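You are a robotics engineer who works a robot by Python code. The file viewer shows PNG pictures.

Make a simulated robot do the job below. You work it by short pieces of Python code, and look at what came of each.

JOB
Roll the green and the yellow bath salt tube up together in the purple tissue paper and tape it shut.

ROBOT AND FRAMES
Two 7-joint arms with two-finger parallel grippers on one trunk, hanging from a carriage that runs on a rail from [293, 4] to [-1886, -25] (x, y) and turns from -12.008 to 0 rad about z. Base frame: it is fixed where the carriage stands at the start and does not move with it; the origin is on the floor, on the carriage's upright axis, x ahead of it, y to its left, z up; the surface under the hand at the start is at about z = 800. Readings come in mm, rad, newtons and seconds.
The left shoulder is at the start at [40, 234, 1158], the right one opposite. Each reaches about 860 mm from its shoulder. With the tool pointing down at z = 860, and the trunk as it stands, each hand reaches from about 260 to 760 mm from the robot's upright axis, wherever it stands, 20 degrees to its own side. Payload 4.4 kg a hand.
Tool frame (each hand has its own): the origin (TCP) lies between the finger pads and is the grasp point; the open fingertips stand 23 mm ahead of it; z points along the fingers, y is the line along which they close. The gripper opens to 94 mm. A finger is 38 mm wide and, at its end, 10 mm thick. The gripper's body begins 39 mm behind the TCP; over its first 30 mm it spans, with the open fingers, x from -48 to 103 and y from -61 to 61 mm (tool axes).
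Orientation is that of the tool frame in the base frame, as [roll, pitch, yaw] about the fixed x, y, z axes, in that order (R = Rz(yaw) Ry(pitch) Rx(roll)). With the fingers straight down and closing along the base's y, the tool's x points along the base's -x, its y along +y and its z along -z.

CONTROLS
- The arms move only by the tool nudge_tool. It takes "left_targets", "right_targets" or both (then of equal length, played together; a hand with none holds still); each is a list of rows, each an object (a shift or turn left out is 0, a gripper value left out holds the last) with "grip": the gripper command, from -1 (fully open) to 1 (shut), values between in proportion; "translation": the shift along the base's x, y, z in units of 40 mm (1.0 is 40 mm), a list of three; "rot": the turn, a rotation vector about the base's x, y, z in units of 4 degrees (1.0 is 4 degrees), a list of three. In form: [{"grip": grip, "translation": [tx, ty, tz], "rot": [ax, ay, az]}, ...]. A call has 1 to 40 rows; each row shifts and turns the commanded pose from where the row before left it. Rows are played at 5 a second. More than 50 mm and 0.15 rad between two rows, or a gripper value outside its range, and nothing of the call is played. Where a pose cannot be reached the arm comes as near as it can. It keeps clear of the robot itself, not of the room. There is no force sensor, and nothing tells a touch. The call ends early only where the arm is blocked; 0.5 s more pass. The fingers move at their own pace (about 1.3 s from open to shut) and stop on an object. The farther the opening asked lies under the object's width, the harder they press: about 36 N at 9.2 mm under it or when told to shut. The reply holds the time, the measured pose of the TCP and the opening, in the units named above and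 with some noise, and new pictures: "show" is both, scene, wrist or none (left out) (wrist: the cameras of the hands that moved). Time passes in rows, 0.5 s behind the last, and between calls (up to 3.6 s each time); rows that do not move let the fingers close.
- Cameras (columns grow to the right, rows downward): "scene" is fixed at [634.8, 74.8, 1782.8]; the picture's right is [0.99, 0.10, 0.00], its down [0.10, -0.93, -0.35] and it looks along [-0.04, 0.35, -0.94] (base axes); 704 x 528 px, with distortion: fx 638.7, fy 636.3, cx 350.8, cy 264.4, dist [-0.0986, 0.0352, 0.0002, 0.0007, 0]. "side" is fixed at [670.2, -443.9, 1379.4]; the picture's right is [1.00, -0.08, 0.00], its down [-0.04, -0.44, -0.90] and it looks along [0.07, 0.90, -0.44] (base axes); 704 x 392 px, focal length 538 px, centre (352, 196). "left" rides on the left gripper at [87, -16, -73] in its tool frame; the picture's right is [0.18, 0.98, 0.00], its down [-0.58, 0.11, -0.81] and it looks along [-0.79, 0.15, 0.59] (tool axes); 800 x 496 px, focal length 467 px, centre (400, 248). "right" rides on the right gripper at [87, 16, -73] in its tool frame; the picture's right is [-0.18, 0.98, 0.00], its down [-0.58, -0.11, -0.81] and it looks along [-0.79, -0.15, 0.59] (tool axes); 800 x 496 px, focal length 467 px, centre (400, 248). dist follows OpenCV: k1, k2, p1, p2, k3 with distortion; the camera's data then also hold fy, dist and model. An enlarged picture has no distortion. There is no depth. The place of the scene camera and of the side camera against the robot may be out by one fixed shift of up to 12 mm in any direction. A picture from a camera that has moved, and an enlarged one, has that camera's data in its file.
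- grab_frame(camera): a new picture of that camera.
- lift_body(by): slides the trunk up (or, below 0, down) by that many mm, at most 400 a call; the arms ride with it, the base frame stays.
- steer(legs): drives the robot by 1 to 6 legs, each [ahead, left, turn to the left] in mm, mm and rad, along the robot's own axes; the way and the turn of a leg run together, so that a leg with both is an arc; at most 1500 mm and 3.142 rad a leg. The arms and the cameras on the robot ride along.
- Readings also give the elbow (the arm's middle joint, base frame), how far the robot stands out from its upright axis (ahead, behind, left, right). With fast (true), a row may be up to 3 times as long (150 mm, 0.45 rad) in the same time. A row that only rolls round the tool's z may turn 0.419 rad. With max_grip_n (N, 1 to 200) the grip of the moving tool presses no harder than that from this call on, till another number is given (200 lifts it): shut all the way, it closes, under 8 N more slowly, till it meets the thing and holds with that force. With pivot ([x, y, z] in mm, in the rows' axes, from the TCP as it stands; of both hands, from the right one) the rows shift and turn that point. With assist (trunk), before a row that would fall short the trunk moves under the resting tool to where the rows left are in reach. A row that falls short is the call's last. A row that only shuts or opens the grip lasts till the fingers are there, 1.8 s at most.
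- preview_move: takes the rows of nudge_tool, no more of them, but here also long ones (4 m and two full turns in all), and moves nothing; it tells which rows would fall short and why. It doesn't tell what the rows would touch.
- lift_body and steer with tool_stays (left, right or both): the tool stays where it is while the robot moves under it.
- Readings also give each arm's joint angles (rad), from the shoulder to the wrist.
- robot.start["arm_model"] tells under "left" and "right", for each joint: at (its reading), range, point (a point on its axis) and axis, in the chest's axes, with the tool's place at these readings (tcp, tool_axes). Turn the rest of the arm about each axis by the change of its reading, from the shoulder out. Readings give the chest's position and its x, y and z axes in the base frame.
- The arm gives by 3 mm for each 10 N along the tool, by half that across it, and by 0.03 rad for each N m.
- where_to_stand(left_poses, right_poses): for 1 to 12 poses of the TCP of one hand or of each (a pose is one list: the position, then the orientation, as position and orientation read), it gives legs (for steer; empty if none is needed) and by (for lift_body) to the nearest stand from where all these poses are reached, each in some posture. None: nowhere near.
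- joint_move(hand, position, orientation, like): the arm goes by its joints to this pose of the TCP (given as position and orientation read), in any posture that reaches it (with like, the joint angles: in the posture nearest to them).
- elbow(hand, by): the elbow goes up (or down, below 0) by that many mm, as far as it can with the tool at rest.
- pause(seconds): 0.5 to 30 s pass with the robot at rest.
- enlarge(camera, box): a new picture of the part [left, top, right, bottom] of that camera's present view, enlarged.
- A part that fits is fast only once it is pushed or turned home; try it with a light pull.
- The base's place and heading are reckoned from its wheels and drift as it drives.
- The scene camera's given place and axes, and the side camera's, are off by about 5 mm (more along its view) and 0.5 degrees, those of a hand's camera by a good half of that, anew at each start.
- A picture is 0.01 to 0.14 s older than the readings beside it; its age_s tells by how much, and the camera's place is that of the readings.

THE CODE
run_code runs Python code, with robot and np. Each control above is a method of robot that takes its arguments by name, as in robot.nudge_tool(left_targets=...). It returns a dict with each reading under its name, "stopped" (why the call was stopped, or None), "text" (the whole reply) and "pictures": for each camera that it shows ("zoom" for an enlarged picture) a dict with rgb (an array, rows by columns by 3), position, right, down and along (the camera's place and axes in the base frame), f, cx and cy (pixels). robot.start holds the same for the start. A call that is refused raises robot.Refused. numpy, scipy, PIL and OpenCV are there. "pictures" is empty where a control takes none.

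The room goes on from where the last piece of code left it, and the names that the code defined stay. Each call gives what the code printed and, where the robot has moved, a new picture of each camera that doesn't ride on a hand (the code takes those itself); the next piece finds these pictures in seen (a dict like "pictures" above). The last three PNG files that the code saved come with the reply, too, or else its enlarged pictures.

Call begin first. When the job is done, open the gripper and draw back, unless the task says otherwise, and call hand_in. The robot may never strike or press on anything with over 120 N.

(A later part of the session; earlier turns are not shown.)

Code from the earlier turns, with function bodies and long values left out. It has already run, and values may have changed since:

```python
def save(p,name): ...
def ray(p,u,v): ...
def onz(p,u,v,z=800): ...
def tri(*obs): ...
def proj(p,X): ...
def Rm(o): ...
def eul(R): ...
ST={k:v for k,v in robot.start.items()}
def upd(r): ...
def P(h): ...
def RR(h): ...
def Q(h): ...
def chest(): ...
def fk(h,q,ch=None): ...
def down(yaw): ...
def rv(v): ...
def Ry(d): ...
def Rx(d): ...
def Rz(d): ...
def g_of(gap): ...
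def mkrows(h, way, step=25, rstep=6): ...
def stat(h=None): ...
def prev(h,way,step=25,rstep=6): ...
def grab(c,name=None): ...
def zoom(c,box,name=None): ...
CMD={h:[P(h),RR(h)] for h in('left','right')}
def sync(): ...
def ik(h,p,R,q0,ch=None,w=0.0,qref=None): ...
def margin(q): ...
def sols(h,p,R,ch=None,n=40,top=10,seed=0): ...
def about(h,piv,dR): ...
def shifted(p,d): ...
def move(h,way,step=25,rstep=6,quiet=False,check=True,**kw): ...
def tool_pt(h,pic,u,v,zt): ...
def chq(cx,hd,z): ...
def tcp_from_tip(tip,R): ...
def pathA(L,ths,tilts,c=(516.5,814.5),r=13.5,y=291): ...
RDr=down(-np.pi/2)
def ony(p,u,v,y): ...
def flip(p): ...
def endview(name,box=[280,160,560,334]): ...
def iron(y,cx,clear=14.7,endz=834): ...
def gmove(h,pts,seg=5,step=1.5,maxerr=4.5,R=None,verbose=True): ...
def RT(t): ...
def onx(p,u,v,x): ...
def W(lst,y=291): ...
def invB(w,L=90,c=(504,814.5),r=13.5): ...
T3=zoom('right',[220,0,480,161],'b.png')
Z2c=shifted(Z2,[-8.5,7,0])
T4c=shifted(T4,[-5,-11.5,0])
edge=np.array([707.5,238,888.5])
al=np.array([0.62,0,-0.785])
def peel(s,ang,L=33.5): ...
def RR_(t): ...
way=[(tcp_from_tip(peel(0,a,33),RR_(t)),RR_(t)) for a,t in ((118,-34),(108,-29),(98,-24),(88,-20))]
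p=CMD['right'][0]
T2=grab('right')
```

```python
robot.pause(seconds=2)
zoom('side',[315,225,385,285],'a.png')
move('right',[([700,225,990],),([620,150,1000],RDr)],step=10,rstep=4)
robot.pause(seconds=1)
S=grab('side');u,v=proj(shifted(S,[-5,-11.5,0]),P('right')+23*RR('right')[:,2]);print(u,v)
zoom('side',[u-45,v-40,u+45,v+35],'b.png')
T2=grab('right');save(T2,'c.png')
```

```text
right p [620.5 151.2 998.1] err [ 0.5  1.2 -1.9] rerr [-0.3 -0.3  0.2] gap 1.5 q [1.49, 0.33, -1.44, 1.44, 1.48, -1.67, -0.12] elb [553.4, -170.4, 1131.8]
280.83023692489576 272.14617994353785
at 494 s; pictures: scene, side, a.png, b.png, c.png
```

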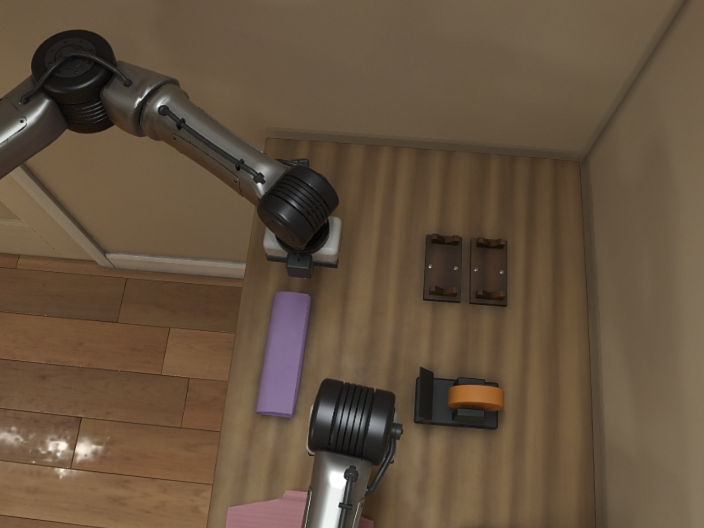

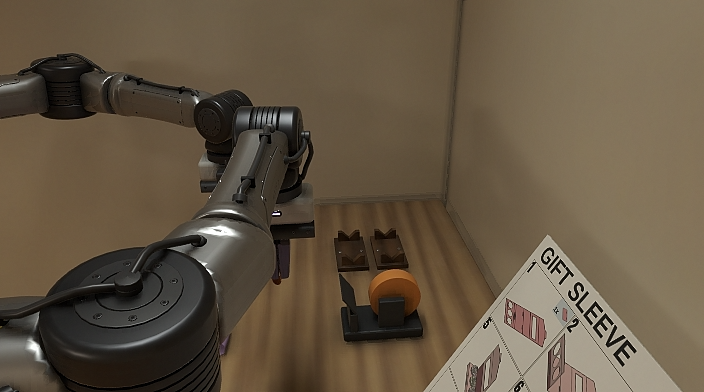

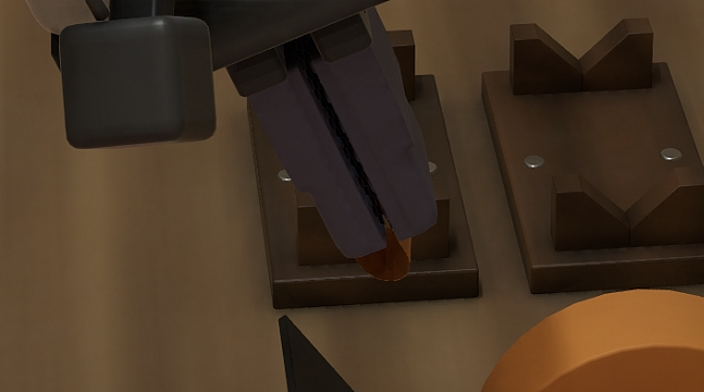

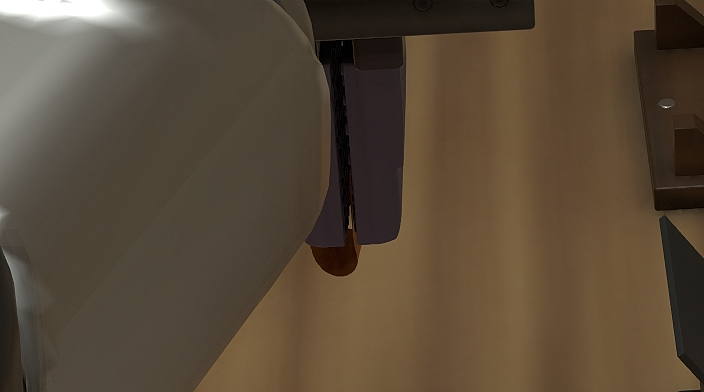

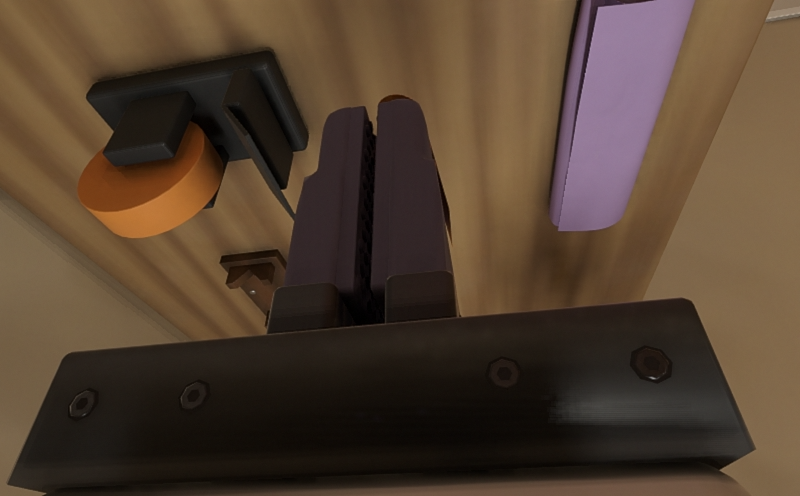

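```python
move('right',[(tcp_from_tip([590,190,890],RDr),)],step=12)
RL=Rx(-30)@down(np.pi/2)
move('left',[([580,350,930],RL,-1)],step=15);robot.pause(seconds=1.5);print(ST['stands out'])
def look(cam,X,half,name,fl=True):
    G=grab(cam);u,v=proj(G,X);print('px',round(u),round(v))
    p=zoom(cam,[max(0,u-half*1.6),max(0,v-half),min(800,u+half*1.6),min(496,v+half)])
    if fl: p=flip(p)
    save(p,name);return p
def tipp(h): return P(h)+23*RR(h)[:,2]
K1=look('left',tipp('right')+[0,0,10],55,'a.png')
Rr=Rz(-45)@RDr
move('right',[(None,Rr)]);K2=look('left',tipp('right')+[0,0,10],55,'b.png')
Rr=Rz(-85)@RDr
move('right',[(None,Rr)]);K3=look('left',tipp('right')+[0,0,10],55,'c.png')
```

```text
right p [590.7 190.3 909.3] err [ 0.7  0.3 -3.7] rerr [-0.3 -0.4  0.1] gap 1.5 q [1.37, 0.23, -1.51, 1.4, 1.37, -1.55, -0.06] elb [539.5, -131.6, 1086.3]
left p [579.5 352.  930.2] err [-0.5  2.   0.2] rerr [-0.1  0.4 -0.1] gap 94.1 q [1.31, 0.56, -1.36, 1.26, 1.84, -1.41, -1.29] elb [262.3, 511.9, 1080.7]
[696.0, 94.0, 486.0, 357.0]
px 381 209
right p [590.4 188.1 911.9] err [ 0.4 -1.9 -1.1] rerr [-0.3  0.   0.1] gap 1.5 q [1.35, 0.23, -1.47, 1.39, 1.35, -1.59, 0.71] elb [538.0, -131.7, 1078.7]
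px 380 214
right p [590.9 187.6 911.7] err [ 0.9 -2.4 -1.3] rerr [-0.2  0.3 -0. ] gap 1.5 q [1.31, 0.22, -1.42, 1.39, 1.31, -1.62, 1.4] elb [538.4, -132.3, 1066.5]
px 380 214
at 502 s; pictures: scene, side, a.png, b.png, c.png
```

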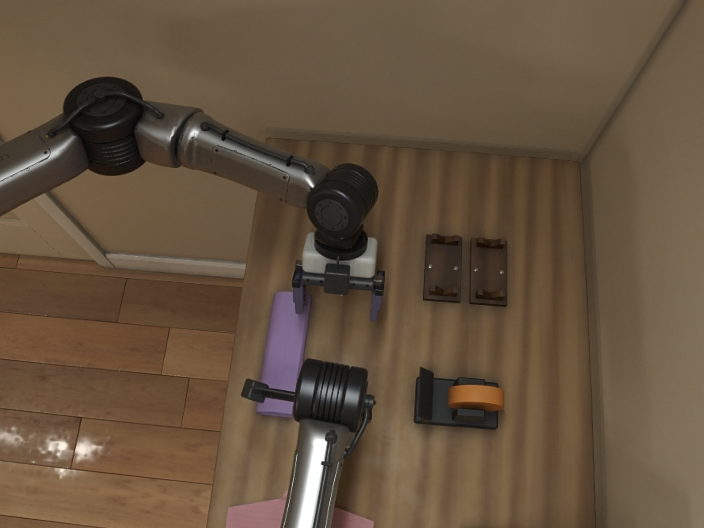

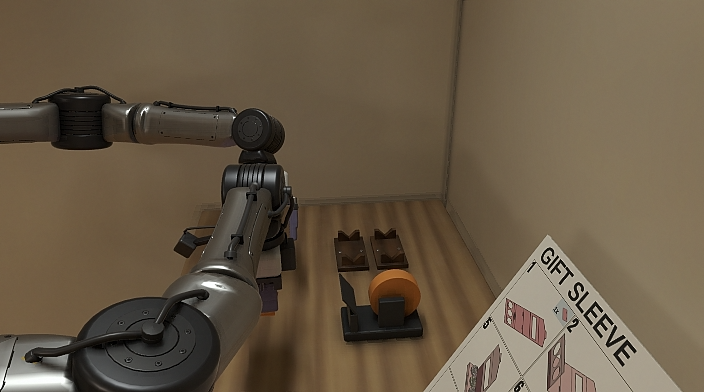

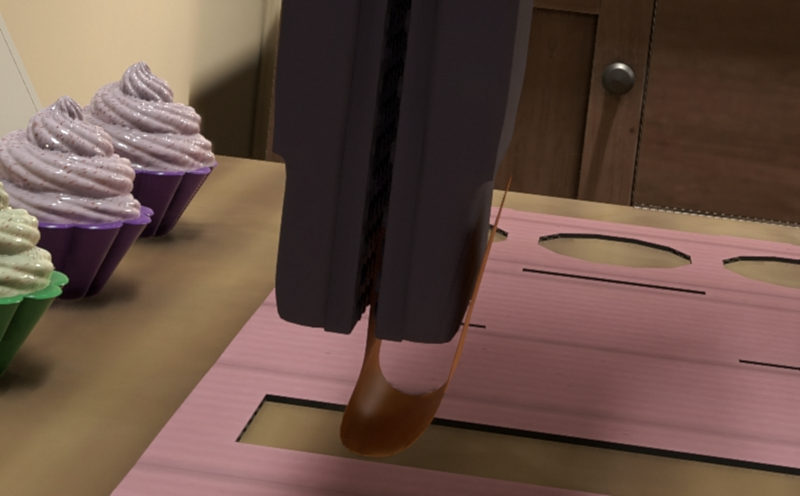

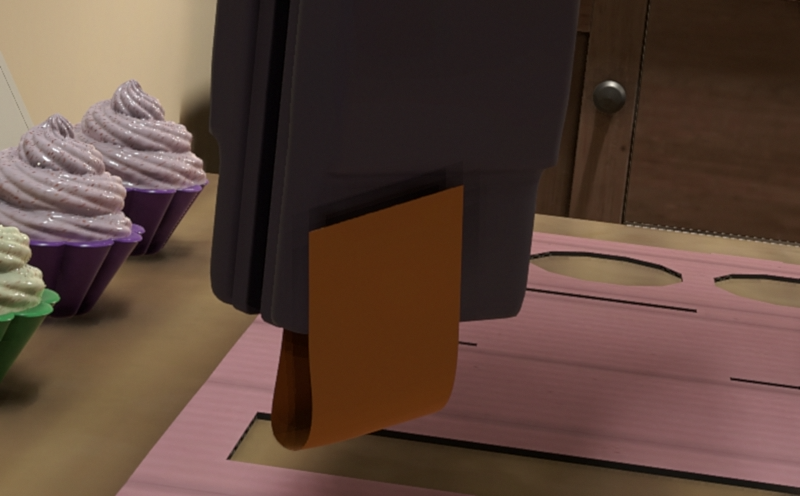

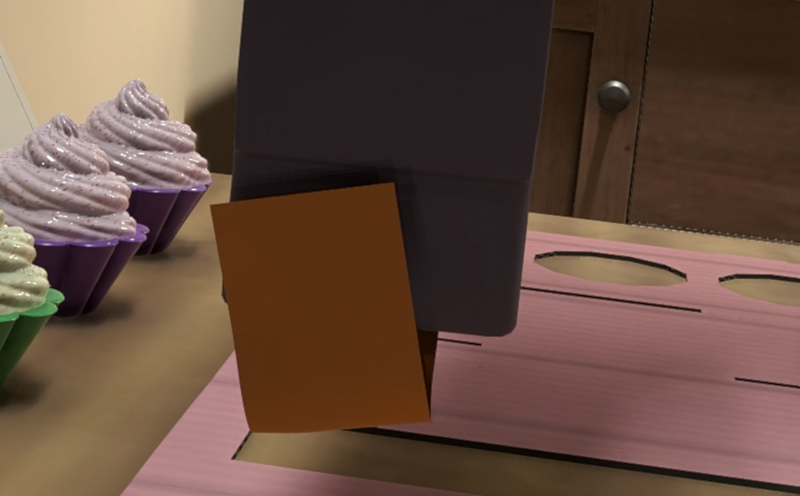

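```python
move('right',[(None,Rz(6)@RDr)],rstep=8)
move('left',[([585,315,915],Rx(-35)@down(np.pi/2))],step=10)
K1=look('left',tipp('right')+[-8,0,5],42,'a.png')
move('right',[(None,Rz(-8)@RDr)],rstep=8)
K2=look('left',tipp('right')+[-8,0,5],42,'b.png')
K3=zoom('right',[340,80,500,260],'c.png')
```

```text
right p [590.6 189.2 910.9] err [ 0.6 -0.8 -2.1] rerr [-0.1 -0.1  0.2] gap 1.5 q [1.37, 0.23, -1.52, 1.4, 1.38, -1.55, -0.17] elb [540.6, -130.9, 1087.7]
left p [585.1 315.3 915. ] err [0.1 0.3 0. ] rerr [ 0.2  0.4 -0.2] gap 94.1 q [1.25, 0.51, -1.33, 1.25, 1.87, -1.36, -1.28] elb [272.3, 494.7, 1060.2]
px 361 198
right p [590.7 189.3 911.1] err [ 0.7 -0.7 -1.9] rerr [-0.1 -0.1  0.2] gap 1.5 q [1.36, 0.23, -1.5, 1.4, 1.36, -1.56, 0.07] elb [536.9, -133.0, 1082.3]
px 361 198
at 507 s; pictures: scene, side, a.png, b.png, c.png
```

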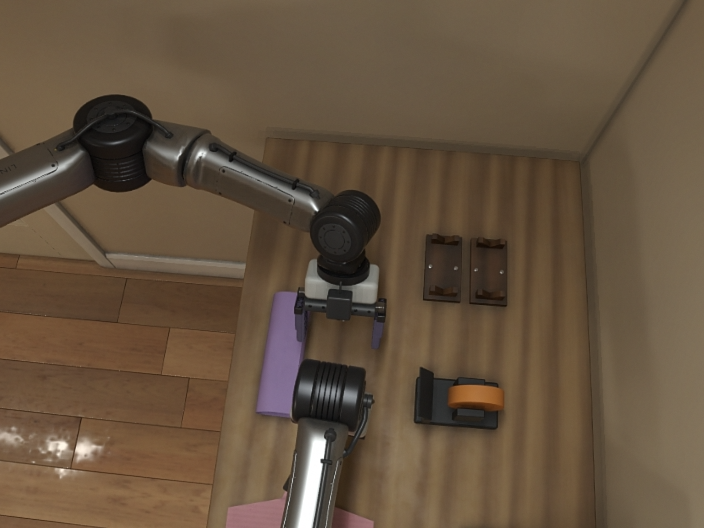

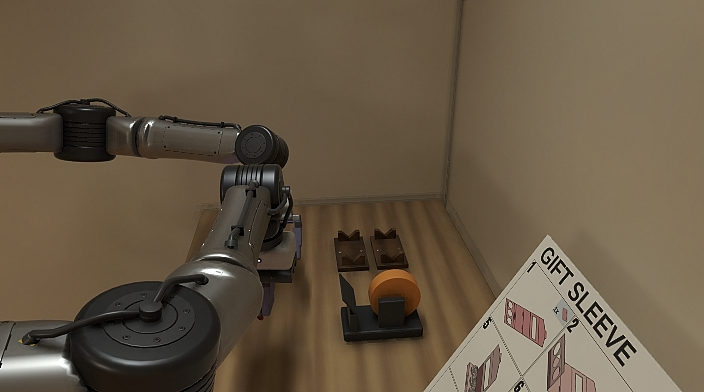

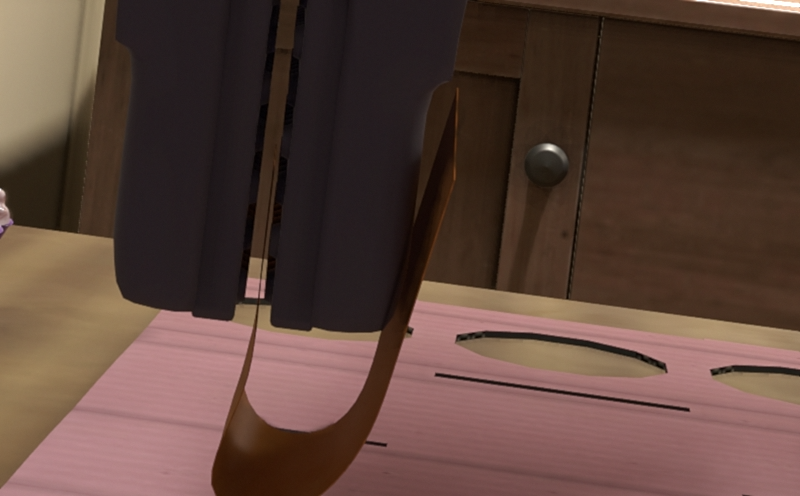

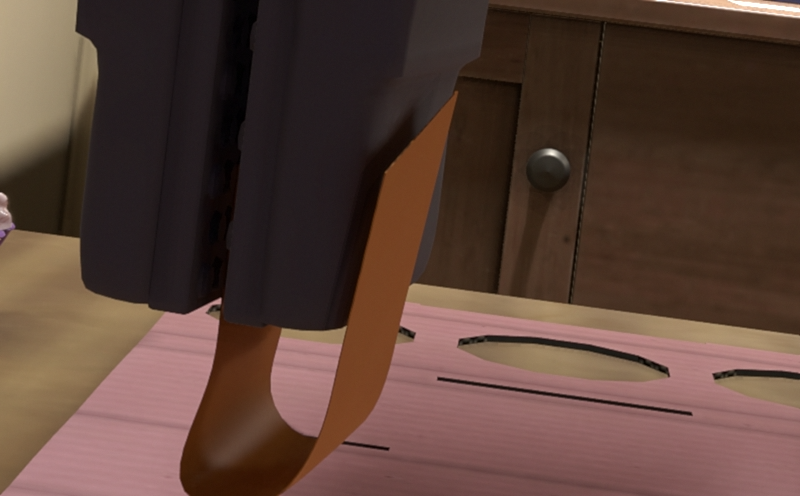

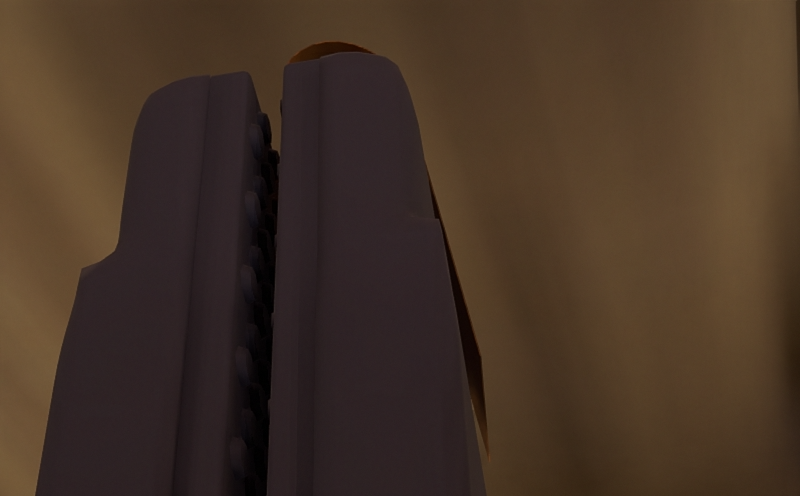

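```python
print('near corner',tri((T3,264,40),(Z2c,170.5,327),(T4c,368,278)),'fixed',tri((Z2c,170.5,327),(T4c,368,278)))
print('far corner',tri((T3,409,448),(Z2c,178.5,115),(T4c,349,131.5)))
print('lower near',tri((Z2c,226,345),(T4c,447,360)))
def T_(X,h='right'): return RR(h).T@(np.array(X)-P(h))
# right camera check on the finger: pad corners at the tip
def tool_x(h,pic,u,v,xt):
    o,dv=ray(pic,u,v);R=RR(h);o=R.T@(o-P(h));dv=R.T@dv
    return o+dv*(xt-o[0])/dv[0]
print('pad corners',tool_x('right',K3,287,64,17),tool_x('right',K3,249,73,17),'step',tool_x('right',K3,440,220,19),tool_x('right',K3,81,269,19))
for n,(u,v,x) in dict(tipgap=(218,318,-19),lowtip_in=(225,322,-19),lowtip_out=(345,328,-18),Ubot=(225,505,-16),inner=(180,455,-16),outer=(338,385,-18),end=(386,172,-21)).items():
    print(n,tool_x('right',K2,u,v,x))
```

```text
near corner (array([707.3, 204.5, 885.9]), [0.8, 0.9, 1.2]) fixed (array([707.2, 205.5, 884.4]), [0.8, 0.8])
far corner (array([706.1, 274. , 886.3]), [0.8, 0.6, 0.9])
lower near (array([728.7, 205.5, 855.6]), [0.8, 0.8])
pad corners [17.  -2.2 22.8] [17.  -5.6 22.3] step [19.  10.6 -1.7] [ 19.  -17.4  -1.6]
tipgap [-19.   -2.2  23.2]
lowtip_in [-19.   -1.6  23.5]
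lowtip_out [-18.    8.1  22.6]
Ubot [-16.   -0.6  39. ]
inner [-16.   -4.9  35.5]
outer [-18.    8.1  27.2]
end [-21.   10.6   9.3]
at 507 s; pictures: none, as the robot has not moved
```

```python
move('right',[([600,140,980],RDr)],step=15)
RLo=Ry(-22)@down(np.radians(168))
move('left',[([520,330,960],down(np.radians(120))),([480,300,960],RLo)],step=15,rstep=6);print(ST['stands out'])
r=upd(robot.steer(legs=[[60,0,0]],tool_stays='both'));print(r['stopped'],ST['robot x, y, heading'],ST['chest position'],ST['stands out']);sync();stat()
pa=np.array([0.575,0,-0.818]);pa/=np.linalg.norm(pa);yy=np.array([0,1.,0])
hz=(pa-yy)/np.sqrt(2);hx=(-pa-yy)/np.sqrt(2);RH=np.c_[hx,np.cross(hz,hx),hz];print(np.round(RH,2).tolist())
corner=np.array([704.5,205,883.7])
def hook(t): return corner-RH@np.array(t,float)
print(hook([-60,4.5,30.5]),hook([-11.5,4.5,30.5]))
q,e=ik('right',hook([-11.5,4.5,30.5]),RH,Q('right'));print(q.round(2).tolist(),e,fk('right',q)[2][[3,5]])
prev('right',[([650,190,990],Ry(-35)@RDr),(hook([-70,4.5,30.5]),RH),(hook([-11.5,4.5,30.5]),),(hook([-11.5,24,38]),)])
```

```text
right p [601.9 138.9 980.4] err [ 1.9 -1.1  0.4] rerr [ 0.   0.  -0.1] gap 1.5 q [1.46, 0.37, -1.45, 1.55, 1.47, -1.65, -0.05] elb [554.1, -182.9, 1119.3]
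left p [480.9 301.  959.9] err [ 0.9  1.  -0.1] rerr [-0.2  0.1  0.1] gap 94.1 q [1.42, 0.75, -1.53, 2.08, 1.12, -1.36, 0.8] elb [211.2, 553.6, 1114.9]
[609.0, 94.0, 535.0, 411.0]
None [117.8, -0.5, 0.347] [119.4, 2.0, 1154.0] [556.0, 94.0, 562.0, 410.0]
left p [481.1 301.  960.1] err [0. 0. 0.] rerr [0. 0. 0.] gap 94.1 q [1.42, 0.85, -1.55, 2.27, 1.1, -1.38, 0.9] elb [237.5, 572.2, 1115.6]
right p [602.2 139.  978.6] err [0. 0. 0.] rerr [0. 0. 0.] gap 1.5 q [1.45, 0.38, -1.45, 1.73, 1.47, -1.66, 0.12] elb [608.6, -188.5, 1113.4]
[[-0.41, -0.82, 0.41], [-0.71, 0.0, -0.71], [0.58, -0.58, -0.58]]
[671.4 184.1 938.6] [691.1 218.4 910.6]
[1.44, -0.28, -1.94, 0.7, 1.09, -1.96, -0.02] 5.2335389102154264e-05 [[ 518.3   38.5 1097.9]
 [ 625.2  333.  1004.3]]
every row is in reach
at 514 s; pictures: scene, side
```

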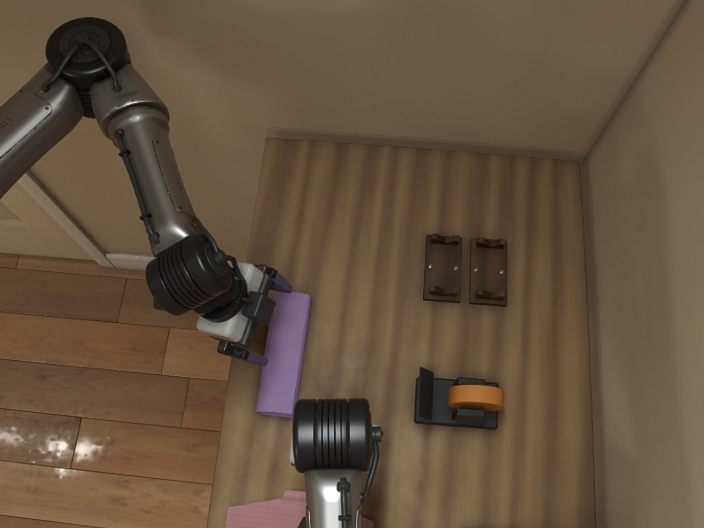

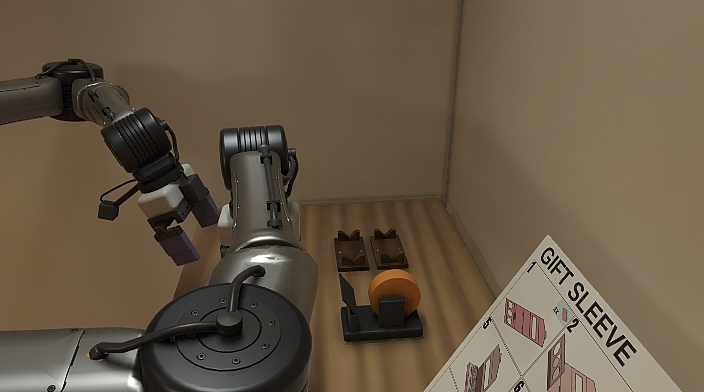

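```python
import inspect
for h in ('left','right'):
    stat(h)
print(RH, corner, pa)
grab('right','r.png'); grab('side','s.png'); grab('scene','c.png')
```

```text
left p [481.1 301.  960.1] err [0. 0. 0.] rerr [0. 0. 0.] gap 94.1 q [1.42, 0.85, -1.55, 2.27, 1.1, -1.38, 0.9] elb [237.5, 572.2, 1115.6]
right p [602.2 139.  978.6] err [0. 0. 0.] rerr [0. 0. 0.] gap 1.5 q [1.45, 0.38, -1.45, 1.73, 1.47, -1.66, 0.12] elb [608.6, -188.5, 1113.4]
[[-0.4 -0.8  0.4]
 [-0.7  0.  -0.7]
 [ 0.6 -0.6 -0.6]] [704.5 205.  883.7] [ 0.6  0.  -0.8]
at 514 s; pictures: r.png, s.png, c.png
```

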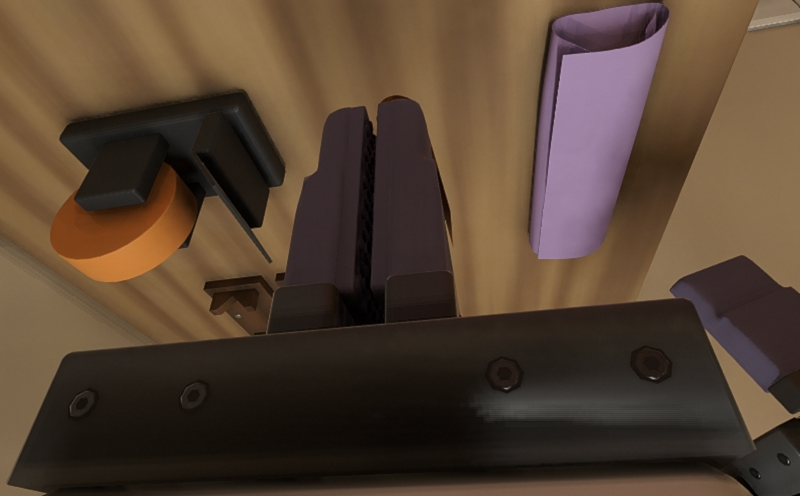

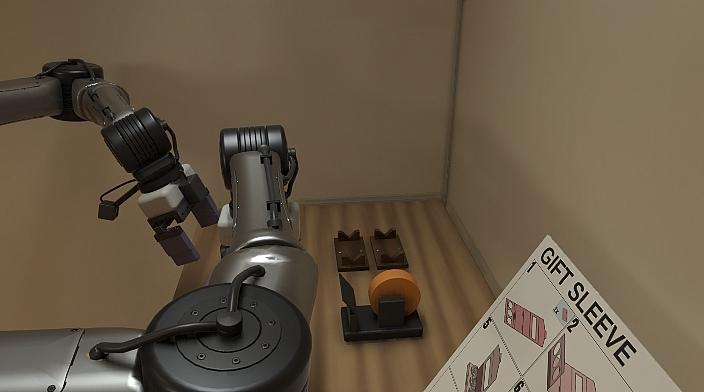

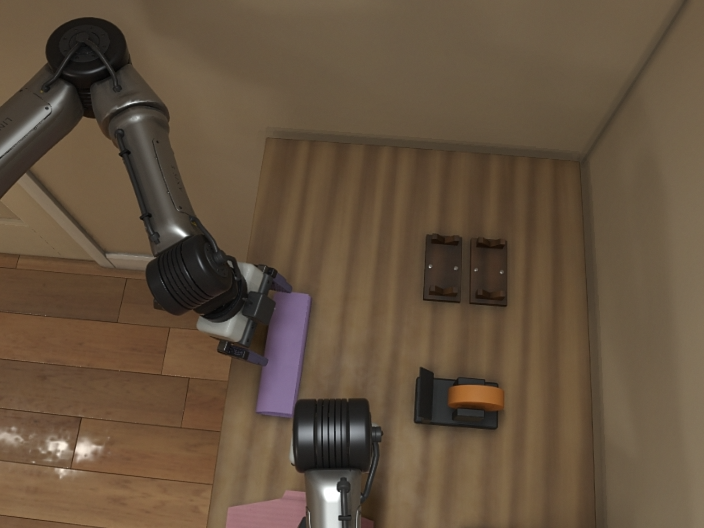

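```python
np.set_printoptions(precision=3,suppress=True)
print(RH, eul(RH)); print(RR('left'))
G=grab('left','l.png')
X=P('right')+RR('right')@np.array([-5,5,25.])
print(X, proj(G,X))
p=look('left',X,45,'z.png',fl=False)
```

```text
[[-0.407 -0.818  0.407]
 [-0.707  0.    -0.707]
 [ 0.578 -0.575 -0.578]] [-2.35915382567699, -0.6168713149506047, -2.0926848471626647]
[[-0.908  0.192  0.374]
 [ 0.205  0.979 -0.003]
 [-0.366  0.074 -0.928]]
[597.201 143.991 953.598] [ 88.39  283.766]
px 88 284
at 514 s; pictures: l.png, z.png
```

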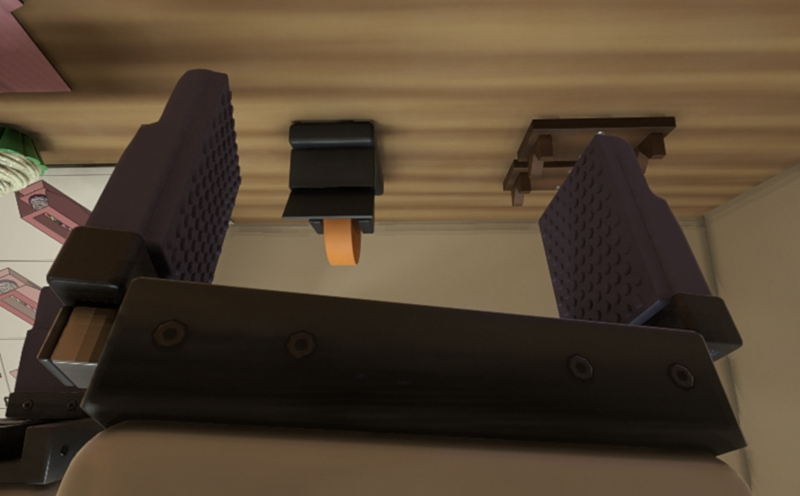

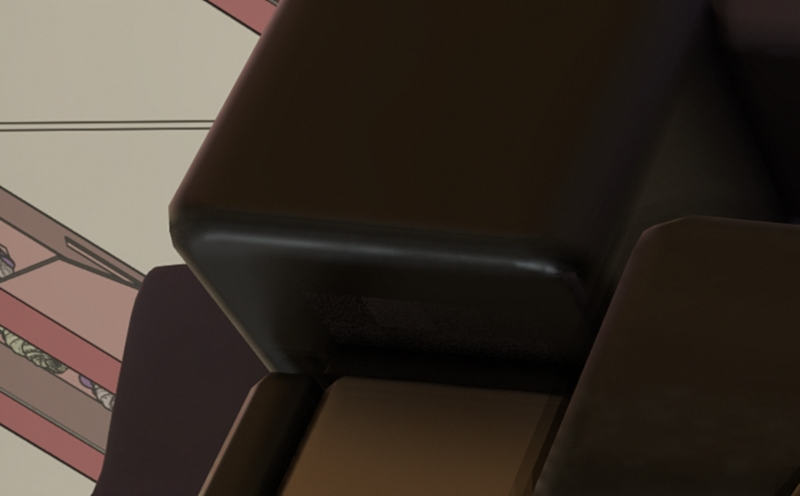

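```python
print(hook([-70,4.5,30.5]))
move('right',[([650,190,990],Ry(-35)@RDr),(hook([-70,4.5,30.5]),RH)],step=15,rstep=4)
stat('left')
grab('left','l.png');grab('right','r.png')
S=grab('side');u,v=proj(shifted(S,[-5,-11.5,0]),corner);print(u,v)
zoom('side',[u-60,v-60,u+60,v+20],'z.png')
```

```text
[667.314 177.069 944.426]
right p [667.9 177.6 946.2] err [0.586 0.531 1.774] rerr [-0.086  0.095  0.126] gap 1.8 q [1.64, -0.14, -2.1, 1.11, 1.39, -1.95, 0.22] elb [551.3, -7.5, 1168.0]
left p [482.  302.1 960.9] err [0.9 1.1 0.8] rerr [0. 0. 0.] gap 94.1 q [1.41, 0.85, -1.55, 2.27, 1.09, -1.38, 0.89] elb [234.0, 571.2, 1117.2]
341.6138254176286 300.25691916941946
at 519 s; pictures: scene, side, l.png, r.png, z.png
```

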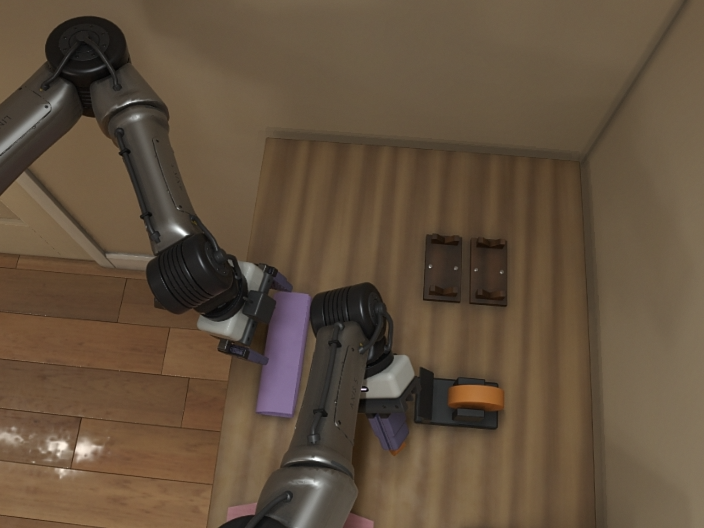

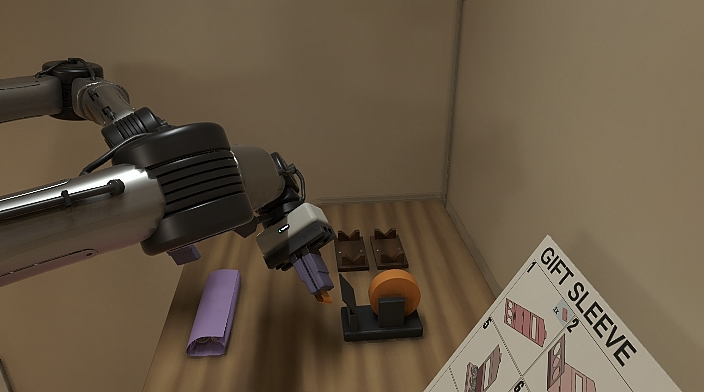

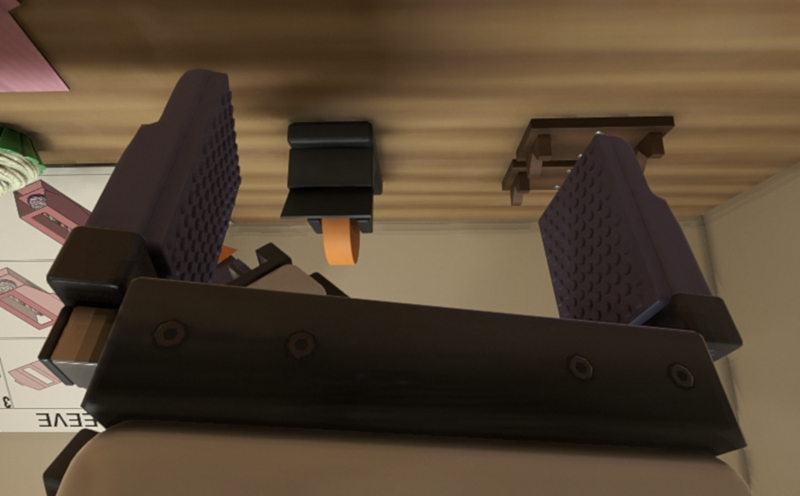

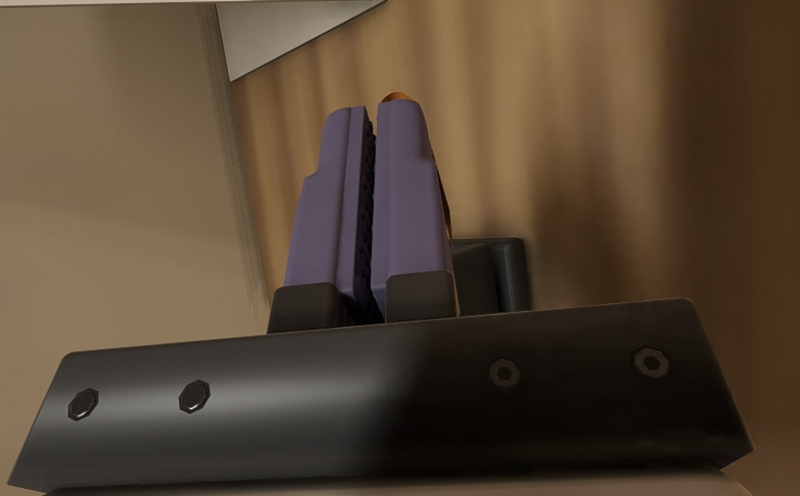

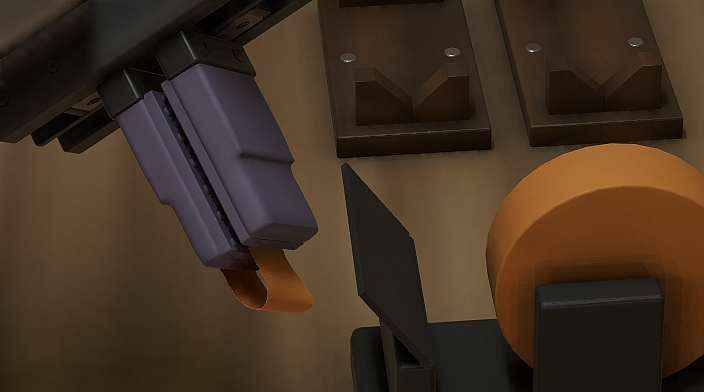

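```python
def sidez(name='z.png',half=45,X=None):
    S=grab('side');u,v=proj(shifted(S,[-5,-11.5,0]),corner if X is None else X)
    return zoom('side',[u-half*1.3,v-half*0.9,u+half*1.3,v+half*0.56],name)
CMD['right'][0]=P('right').copy()
move('right',[(hook([-32,4.5,30.5]),RH)],step=6,rstep=4)
print(RR('right').T@(corner-P('right')))
Zs=sidez()
Zl=look('left',corner,45,'l.png',fl=True)
Sc=grab('scene');u,v=proj(shifted(Sc,[-8.5,7,0]),corner);Zc=zoom('scene',[u-45,v-35,u+45,v+35],'c.png')
```

```text
right p [681.3 203.7 922.9] err [-1.467 -0.239  0.457] rerr [-0.086  0.095  0.126] gap 1.8 q [1.56, -0.25, -2.13, 0.86, 1.35, -1.91, 0.1] elb [528.3, 27.0, 1140.1]
[-33.04    3.484  31.19 ]
px 277 216
at 521 s; pictures: scene, side, z.png, l.png, c.png
```

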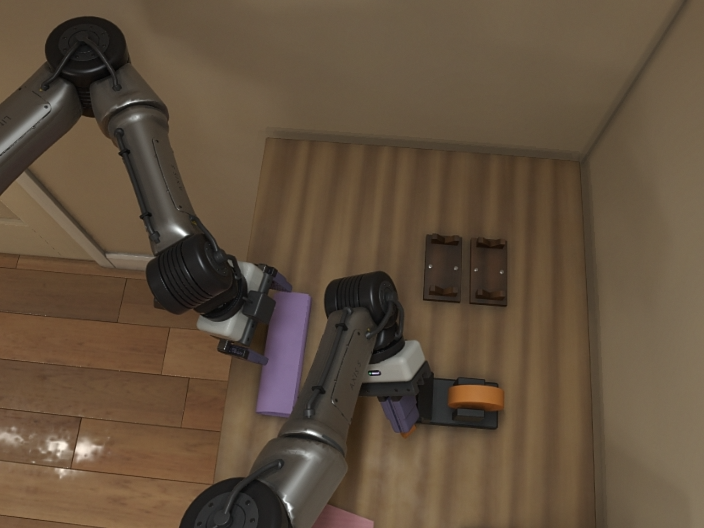

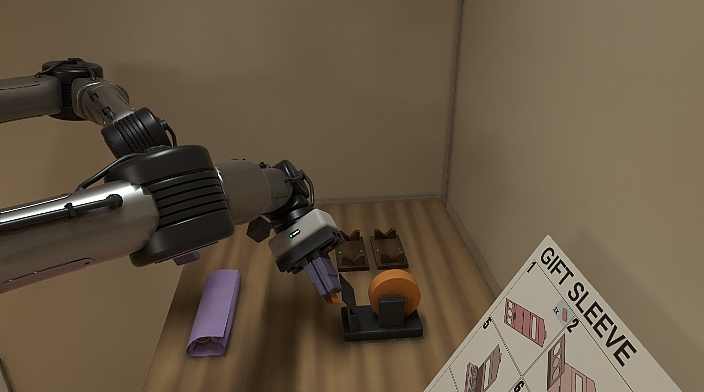

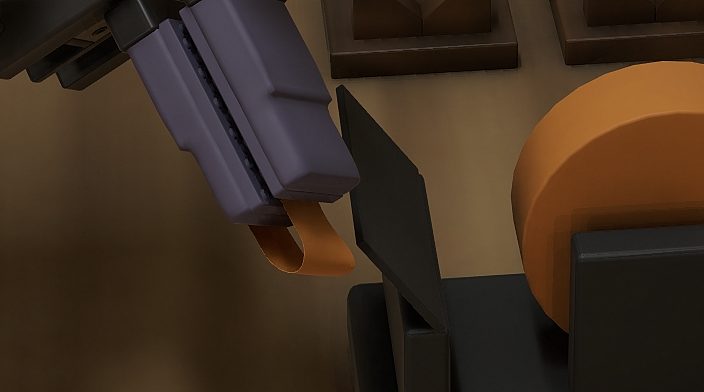

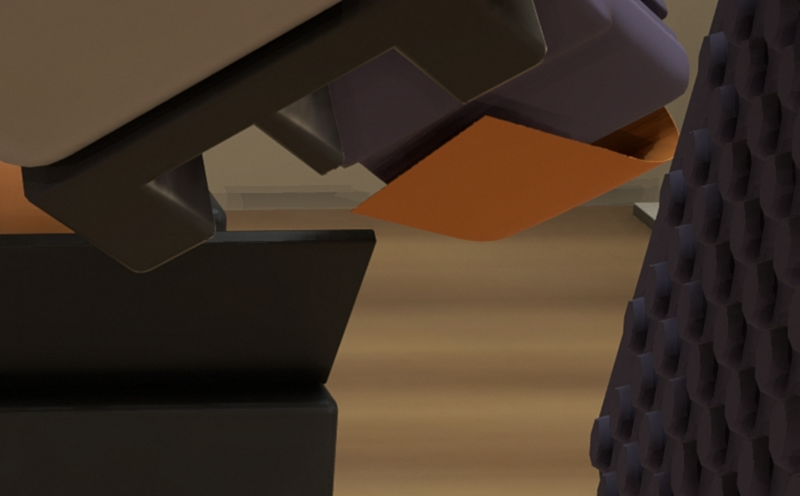

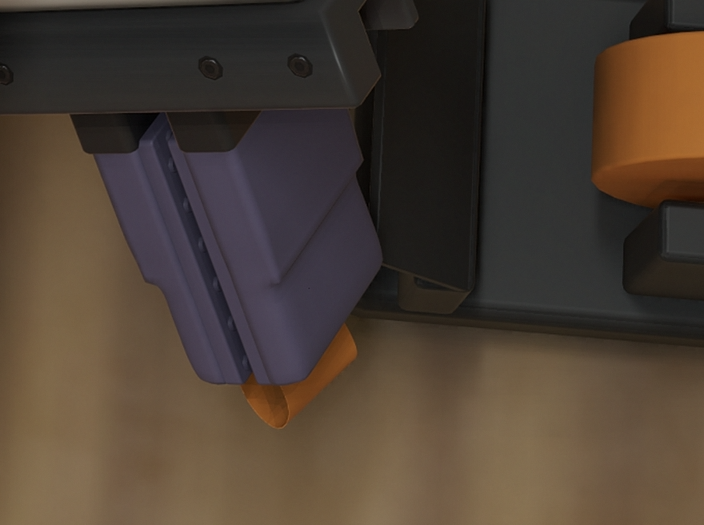

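```python
import cv2
from PIL import Image
def overlay(p,segs,name):
    im=np.ascontiguousarray(p['rgb']).copy()
    for A,B,c in segs:
        a=proj(p,np.array(A,float));b=proj(p,np.array(B,float))
        cv2.line(im,(int(round(a[0])),int(round(a[1]))),(int(round(b[0])),int(round(b[1]))),c,1,cv2.LINE_AA)
    Image.fromarray(im).save(name)
def T(h,t): return P(h)+RR(h)@np.array(t,float)
def fsegs(h='right'):
    s=[]
    for y0,y1 in ((0.9,10.9),(-0.9,-10.9)):
        c=[(-19,y0),(19,y0),(19,y1),(-19,y1)]
        for i in range(4):
            s.append((T(h,[*c[i],23]),T(h,[*c[(i+1)%4],23]),(0,255,0)))
            s.append((T(h,[*c[i],23]),T(h,[*c[i],10]),(0,255,0)))
    return s
def psegs():
    return [(corner,corner+np.array([0,70,0]),(255,0,0)),(corner,corner+pa*35,(255,0,0))]
segs=fsegs()+psegs()+[(T('right',[-32,4.5,30.5]),T('right',[-11.5,4.5,30.5]),(255,255,0))]
overlay(shifted(Zs,[-5,-11.5,0]),segs,'z.png');overlay(Zl,segs,'l.png');overlay(shifted(Zc,[-8.5,7,0]),segs,'c.png')
```

```text
at 521 s; pictures: z.png, l.png, c.png
```

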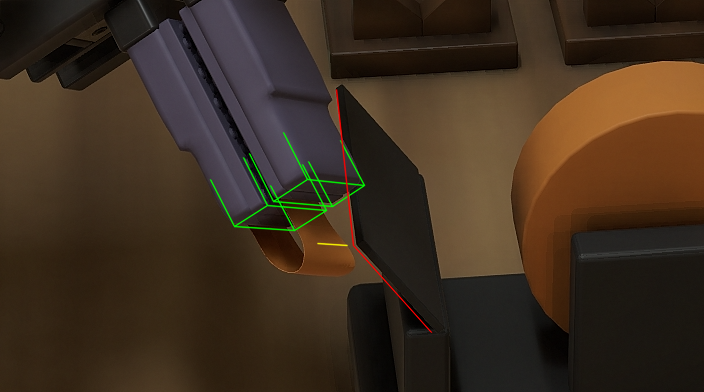

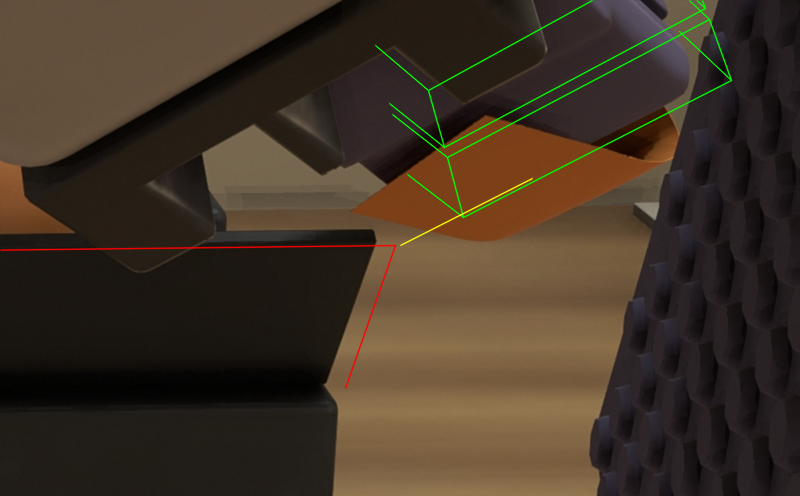

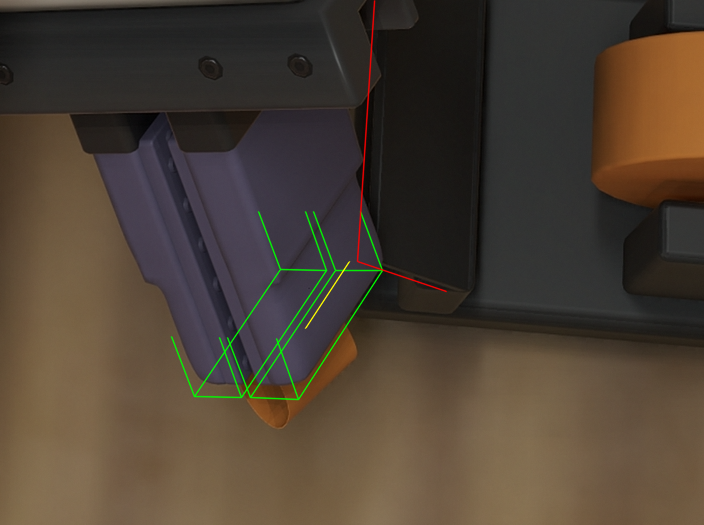

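```python
def cornt(): return RR('right').T@(corner-P('right'))
off=P('right')-CMD['right'][0]
ok=gmove('right',[hook([-24,6.3,30.5])-off,hook([-15,6.3,30.5])-off],seg=5,step=1.5,maxerr=4,R=RH)
print(cornt())
Zs=sidez(half=30)
Zl=look('left',corner,35,'l.png',fl=True)
```

```text
[683.4 207.9 918.7] [-2.463  1.013 -1.718]
   [686.5 210.2 917.6] [-2.459  0.364 -0.794]
   [690.  212.8 915.4] [-0.789 -0.218 -0.39 ]
   [691.9 217.  912.6] [-0.719  0.801 -0.587]
[-13.376   6.343  30.312]
px 277 216
at 525 s; pictures: scene, side, z.png, l.png
```

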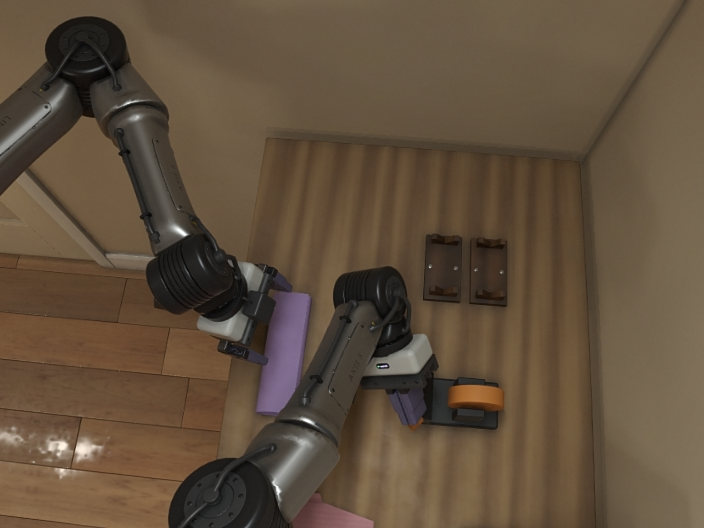

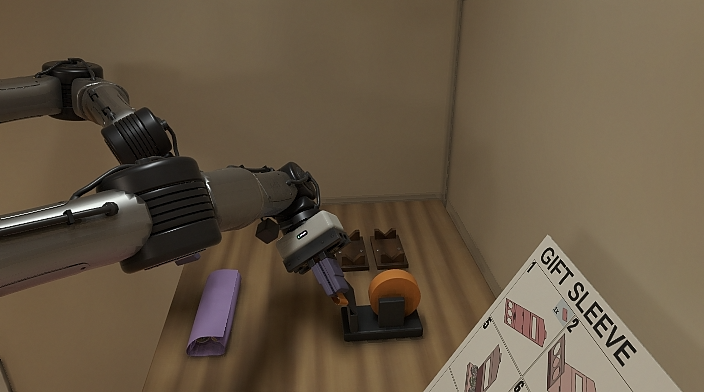

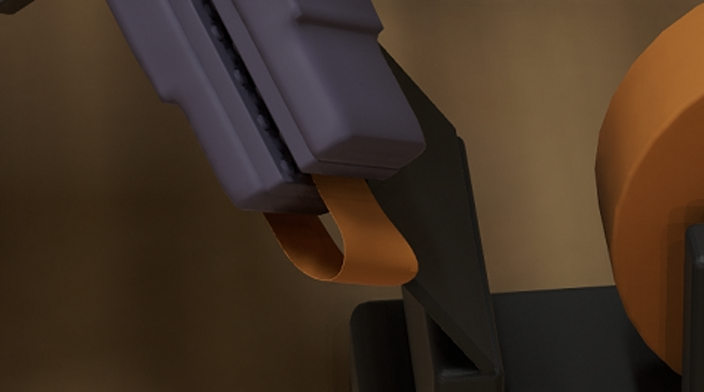

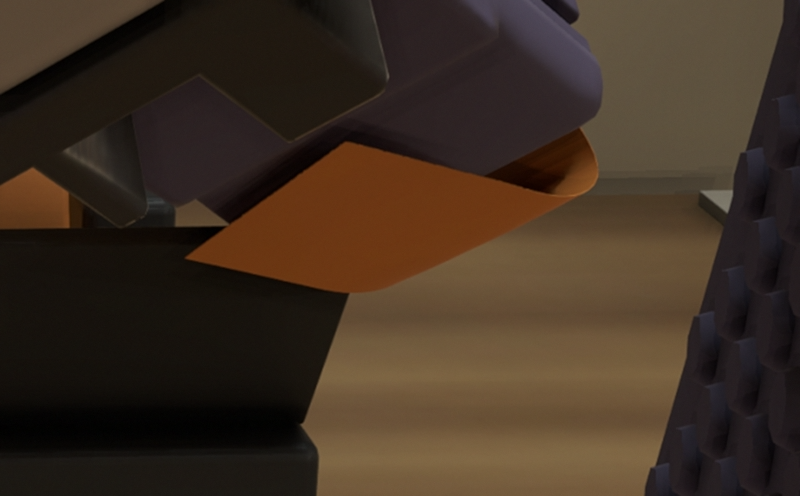

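```python
off=P('right')-CMD['right'][0]
ok=gmove('right',[hook([-10.5,7,31])-off],seg=5,step=1.0,maxerr=4,R=RH)
print(cornt())
Zs=sidez('z0.png',half=30)
ok=gmove('right',[hook([-10,14,31.5])-off],seg=4,step=1.0,maxerr=4,R=RH)
print(cornt())
Zs=sidez(half=30)
Zl=look('left',corner,35,'l.png',fl=True)
```

```text
[692.2 218.8 910.9] [-1.87   0.105 -1.42 ]
[-11.077   5.545  30.465]
   [696.8 219.3 913.5] [-0.133  0.251 -0.833]
   [697.8 220.3 915.5] [-1.997  0.898 -0.845]
[-10.404  12.72   31.94 ]
px 277 216
at 528 s; pictures: scene, side, z0.png, z.png, l.png
```

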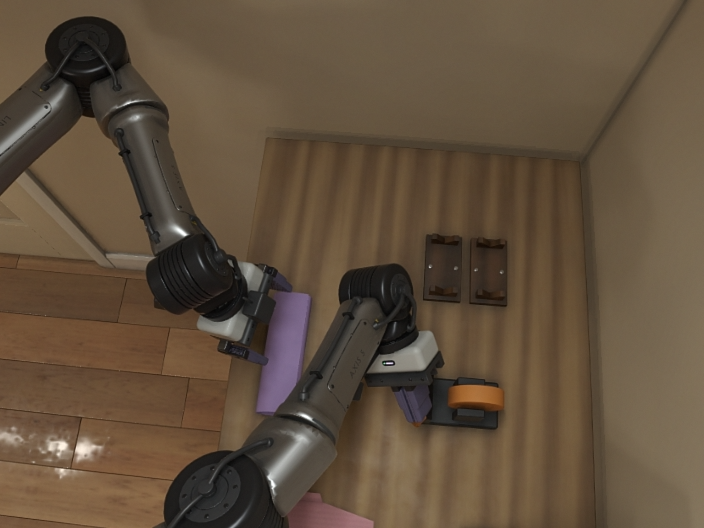

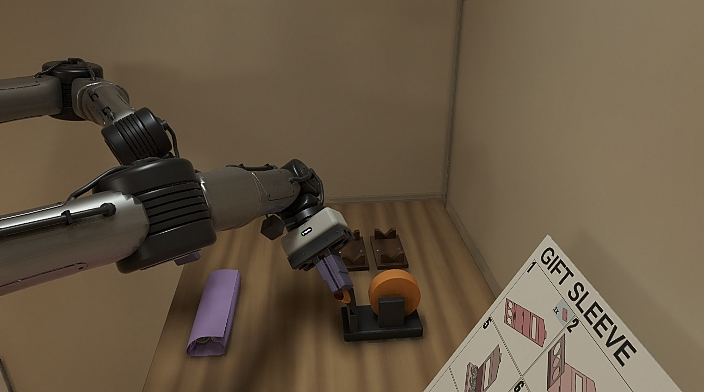

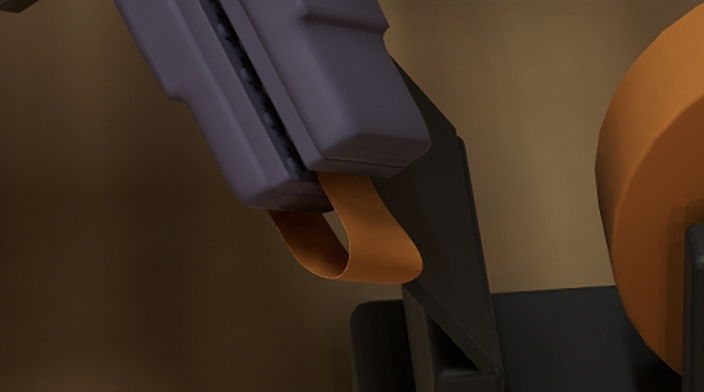

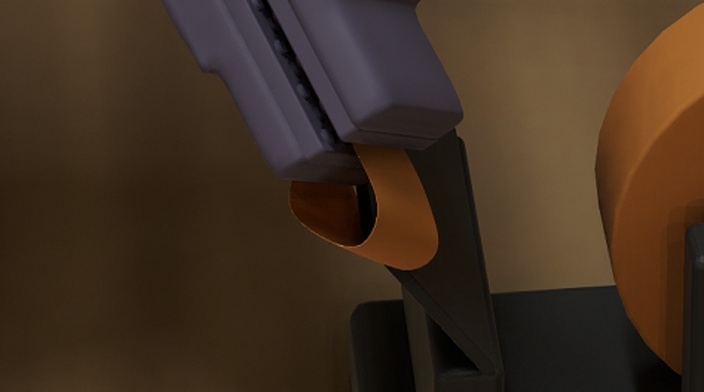

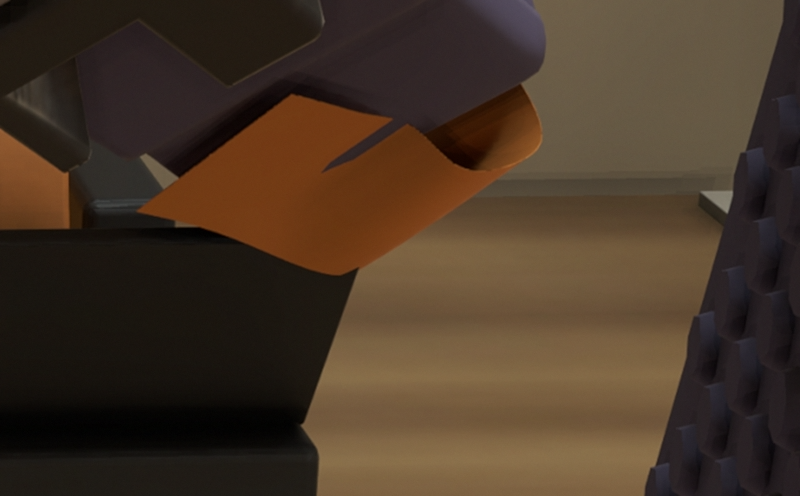

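```python
off=np.array([-1.3,0.3,-0.8])
ok=gmove('right',[hook([-9,16,31])-off,hook([-4,18,30])-off],seg=3,step=1.0,maxerr=4.2,R=RH)
print(cornt())
Zs=sidez(half=30)
Zl=look('left',corner,35,'l.png',fl=True)
grab('right','r.png');
```

```text
[701.5 220.7 916.9] [-1.124  0.444  0.059]
   [701.7 222.5 914.2] [-2.962  0.829 -1.48 ]
   [705.4 223.5 914.3] [-1.3    0.415 -0.22 ]
[-4.371 18.187 30.488]
px 277 216
at 531 s; pictures: scene, side, z.png, l.png, r.png
```

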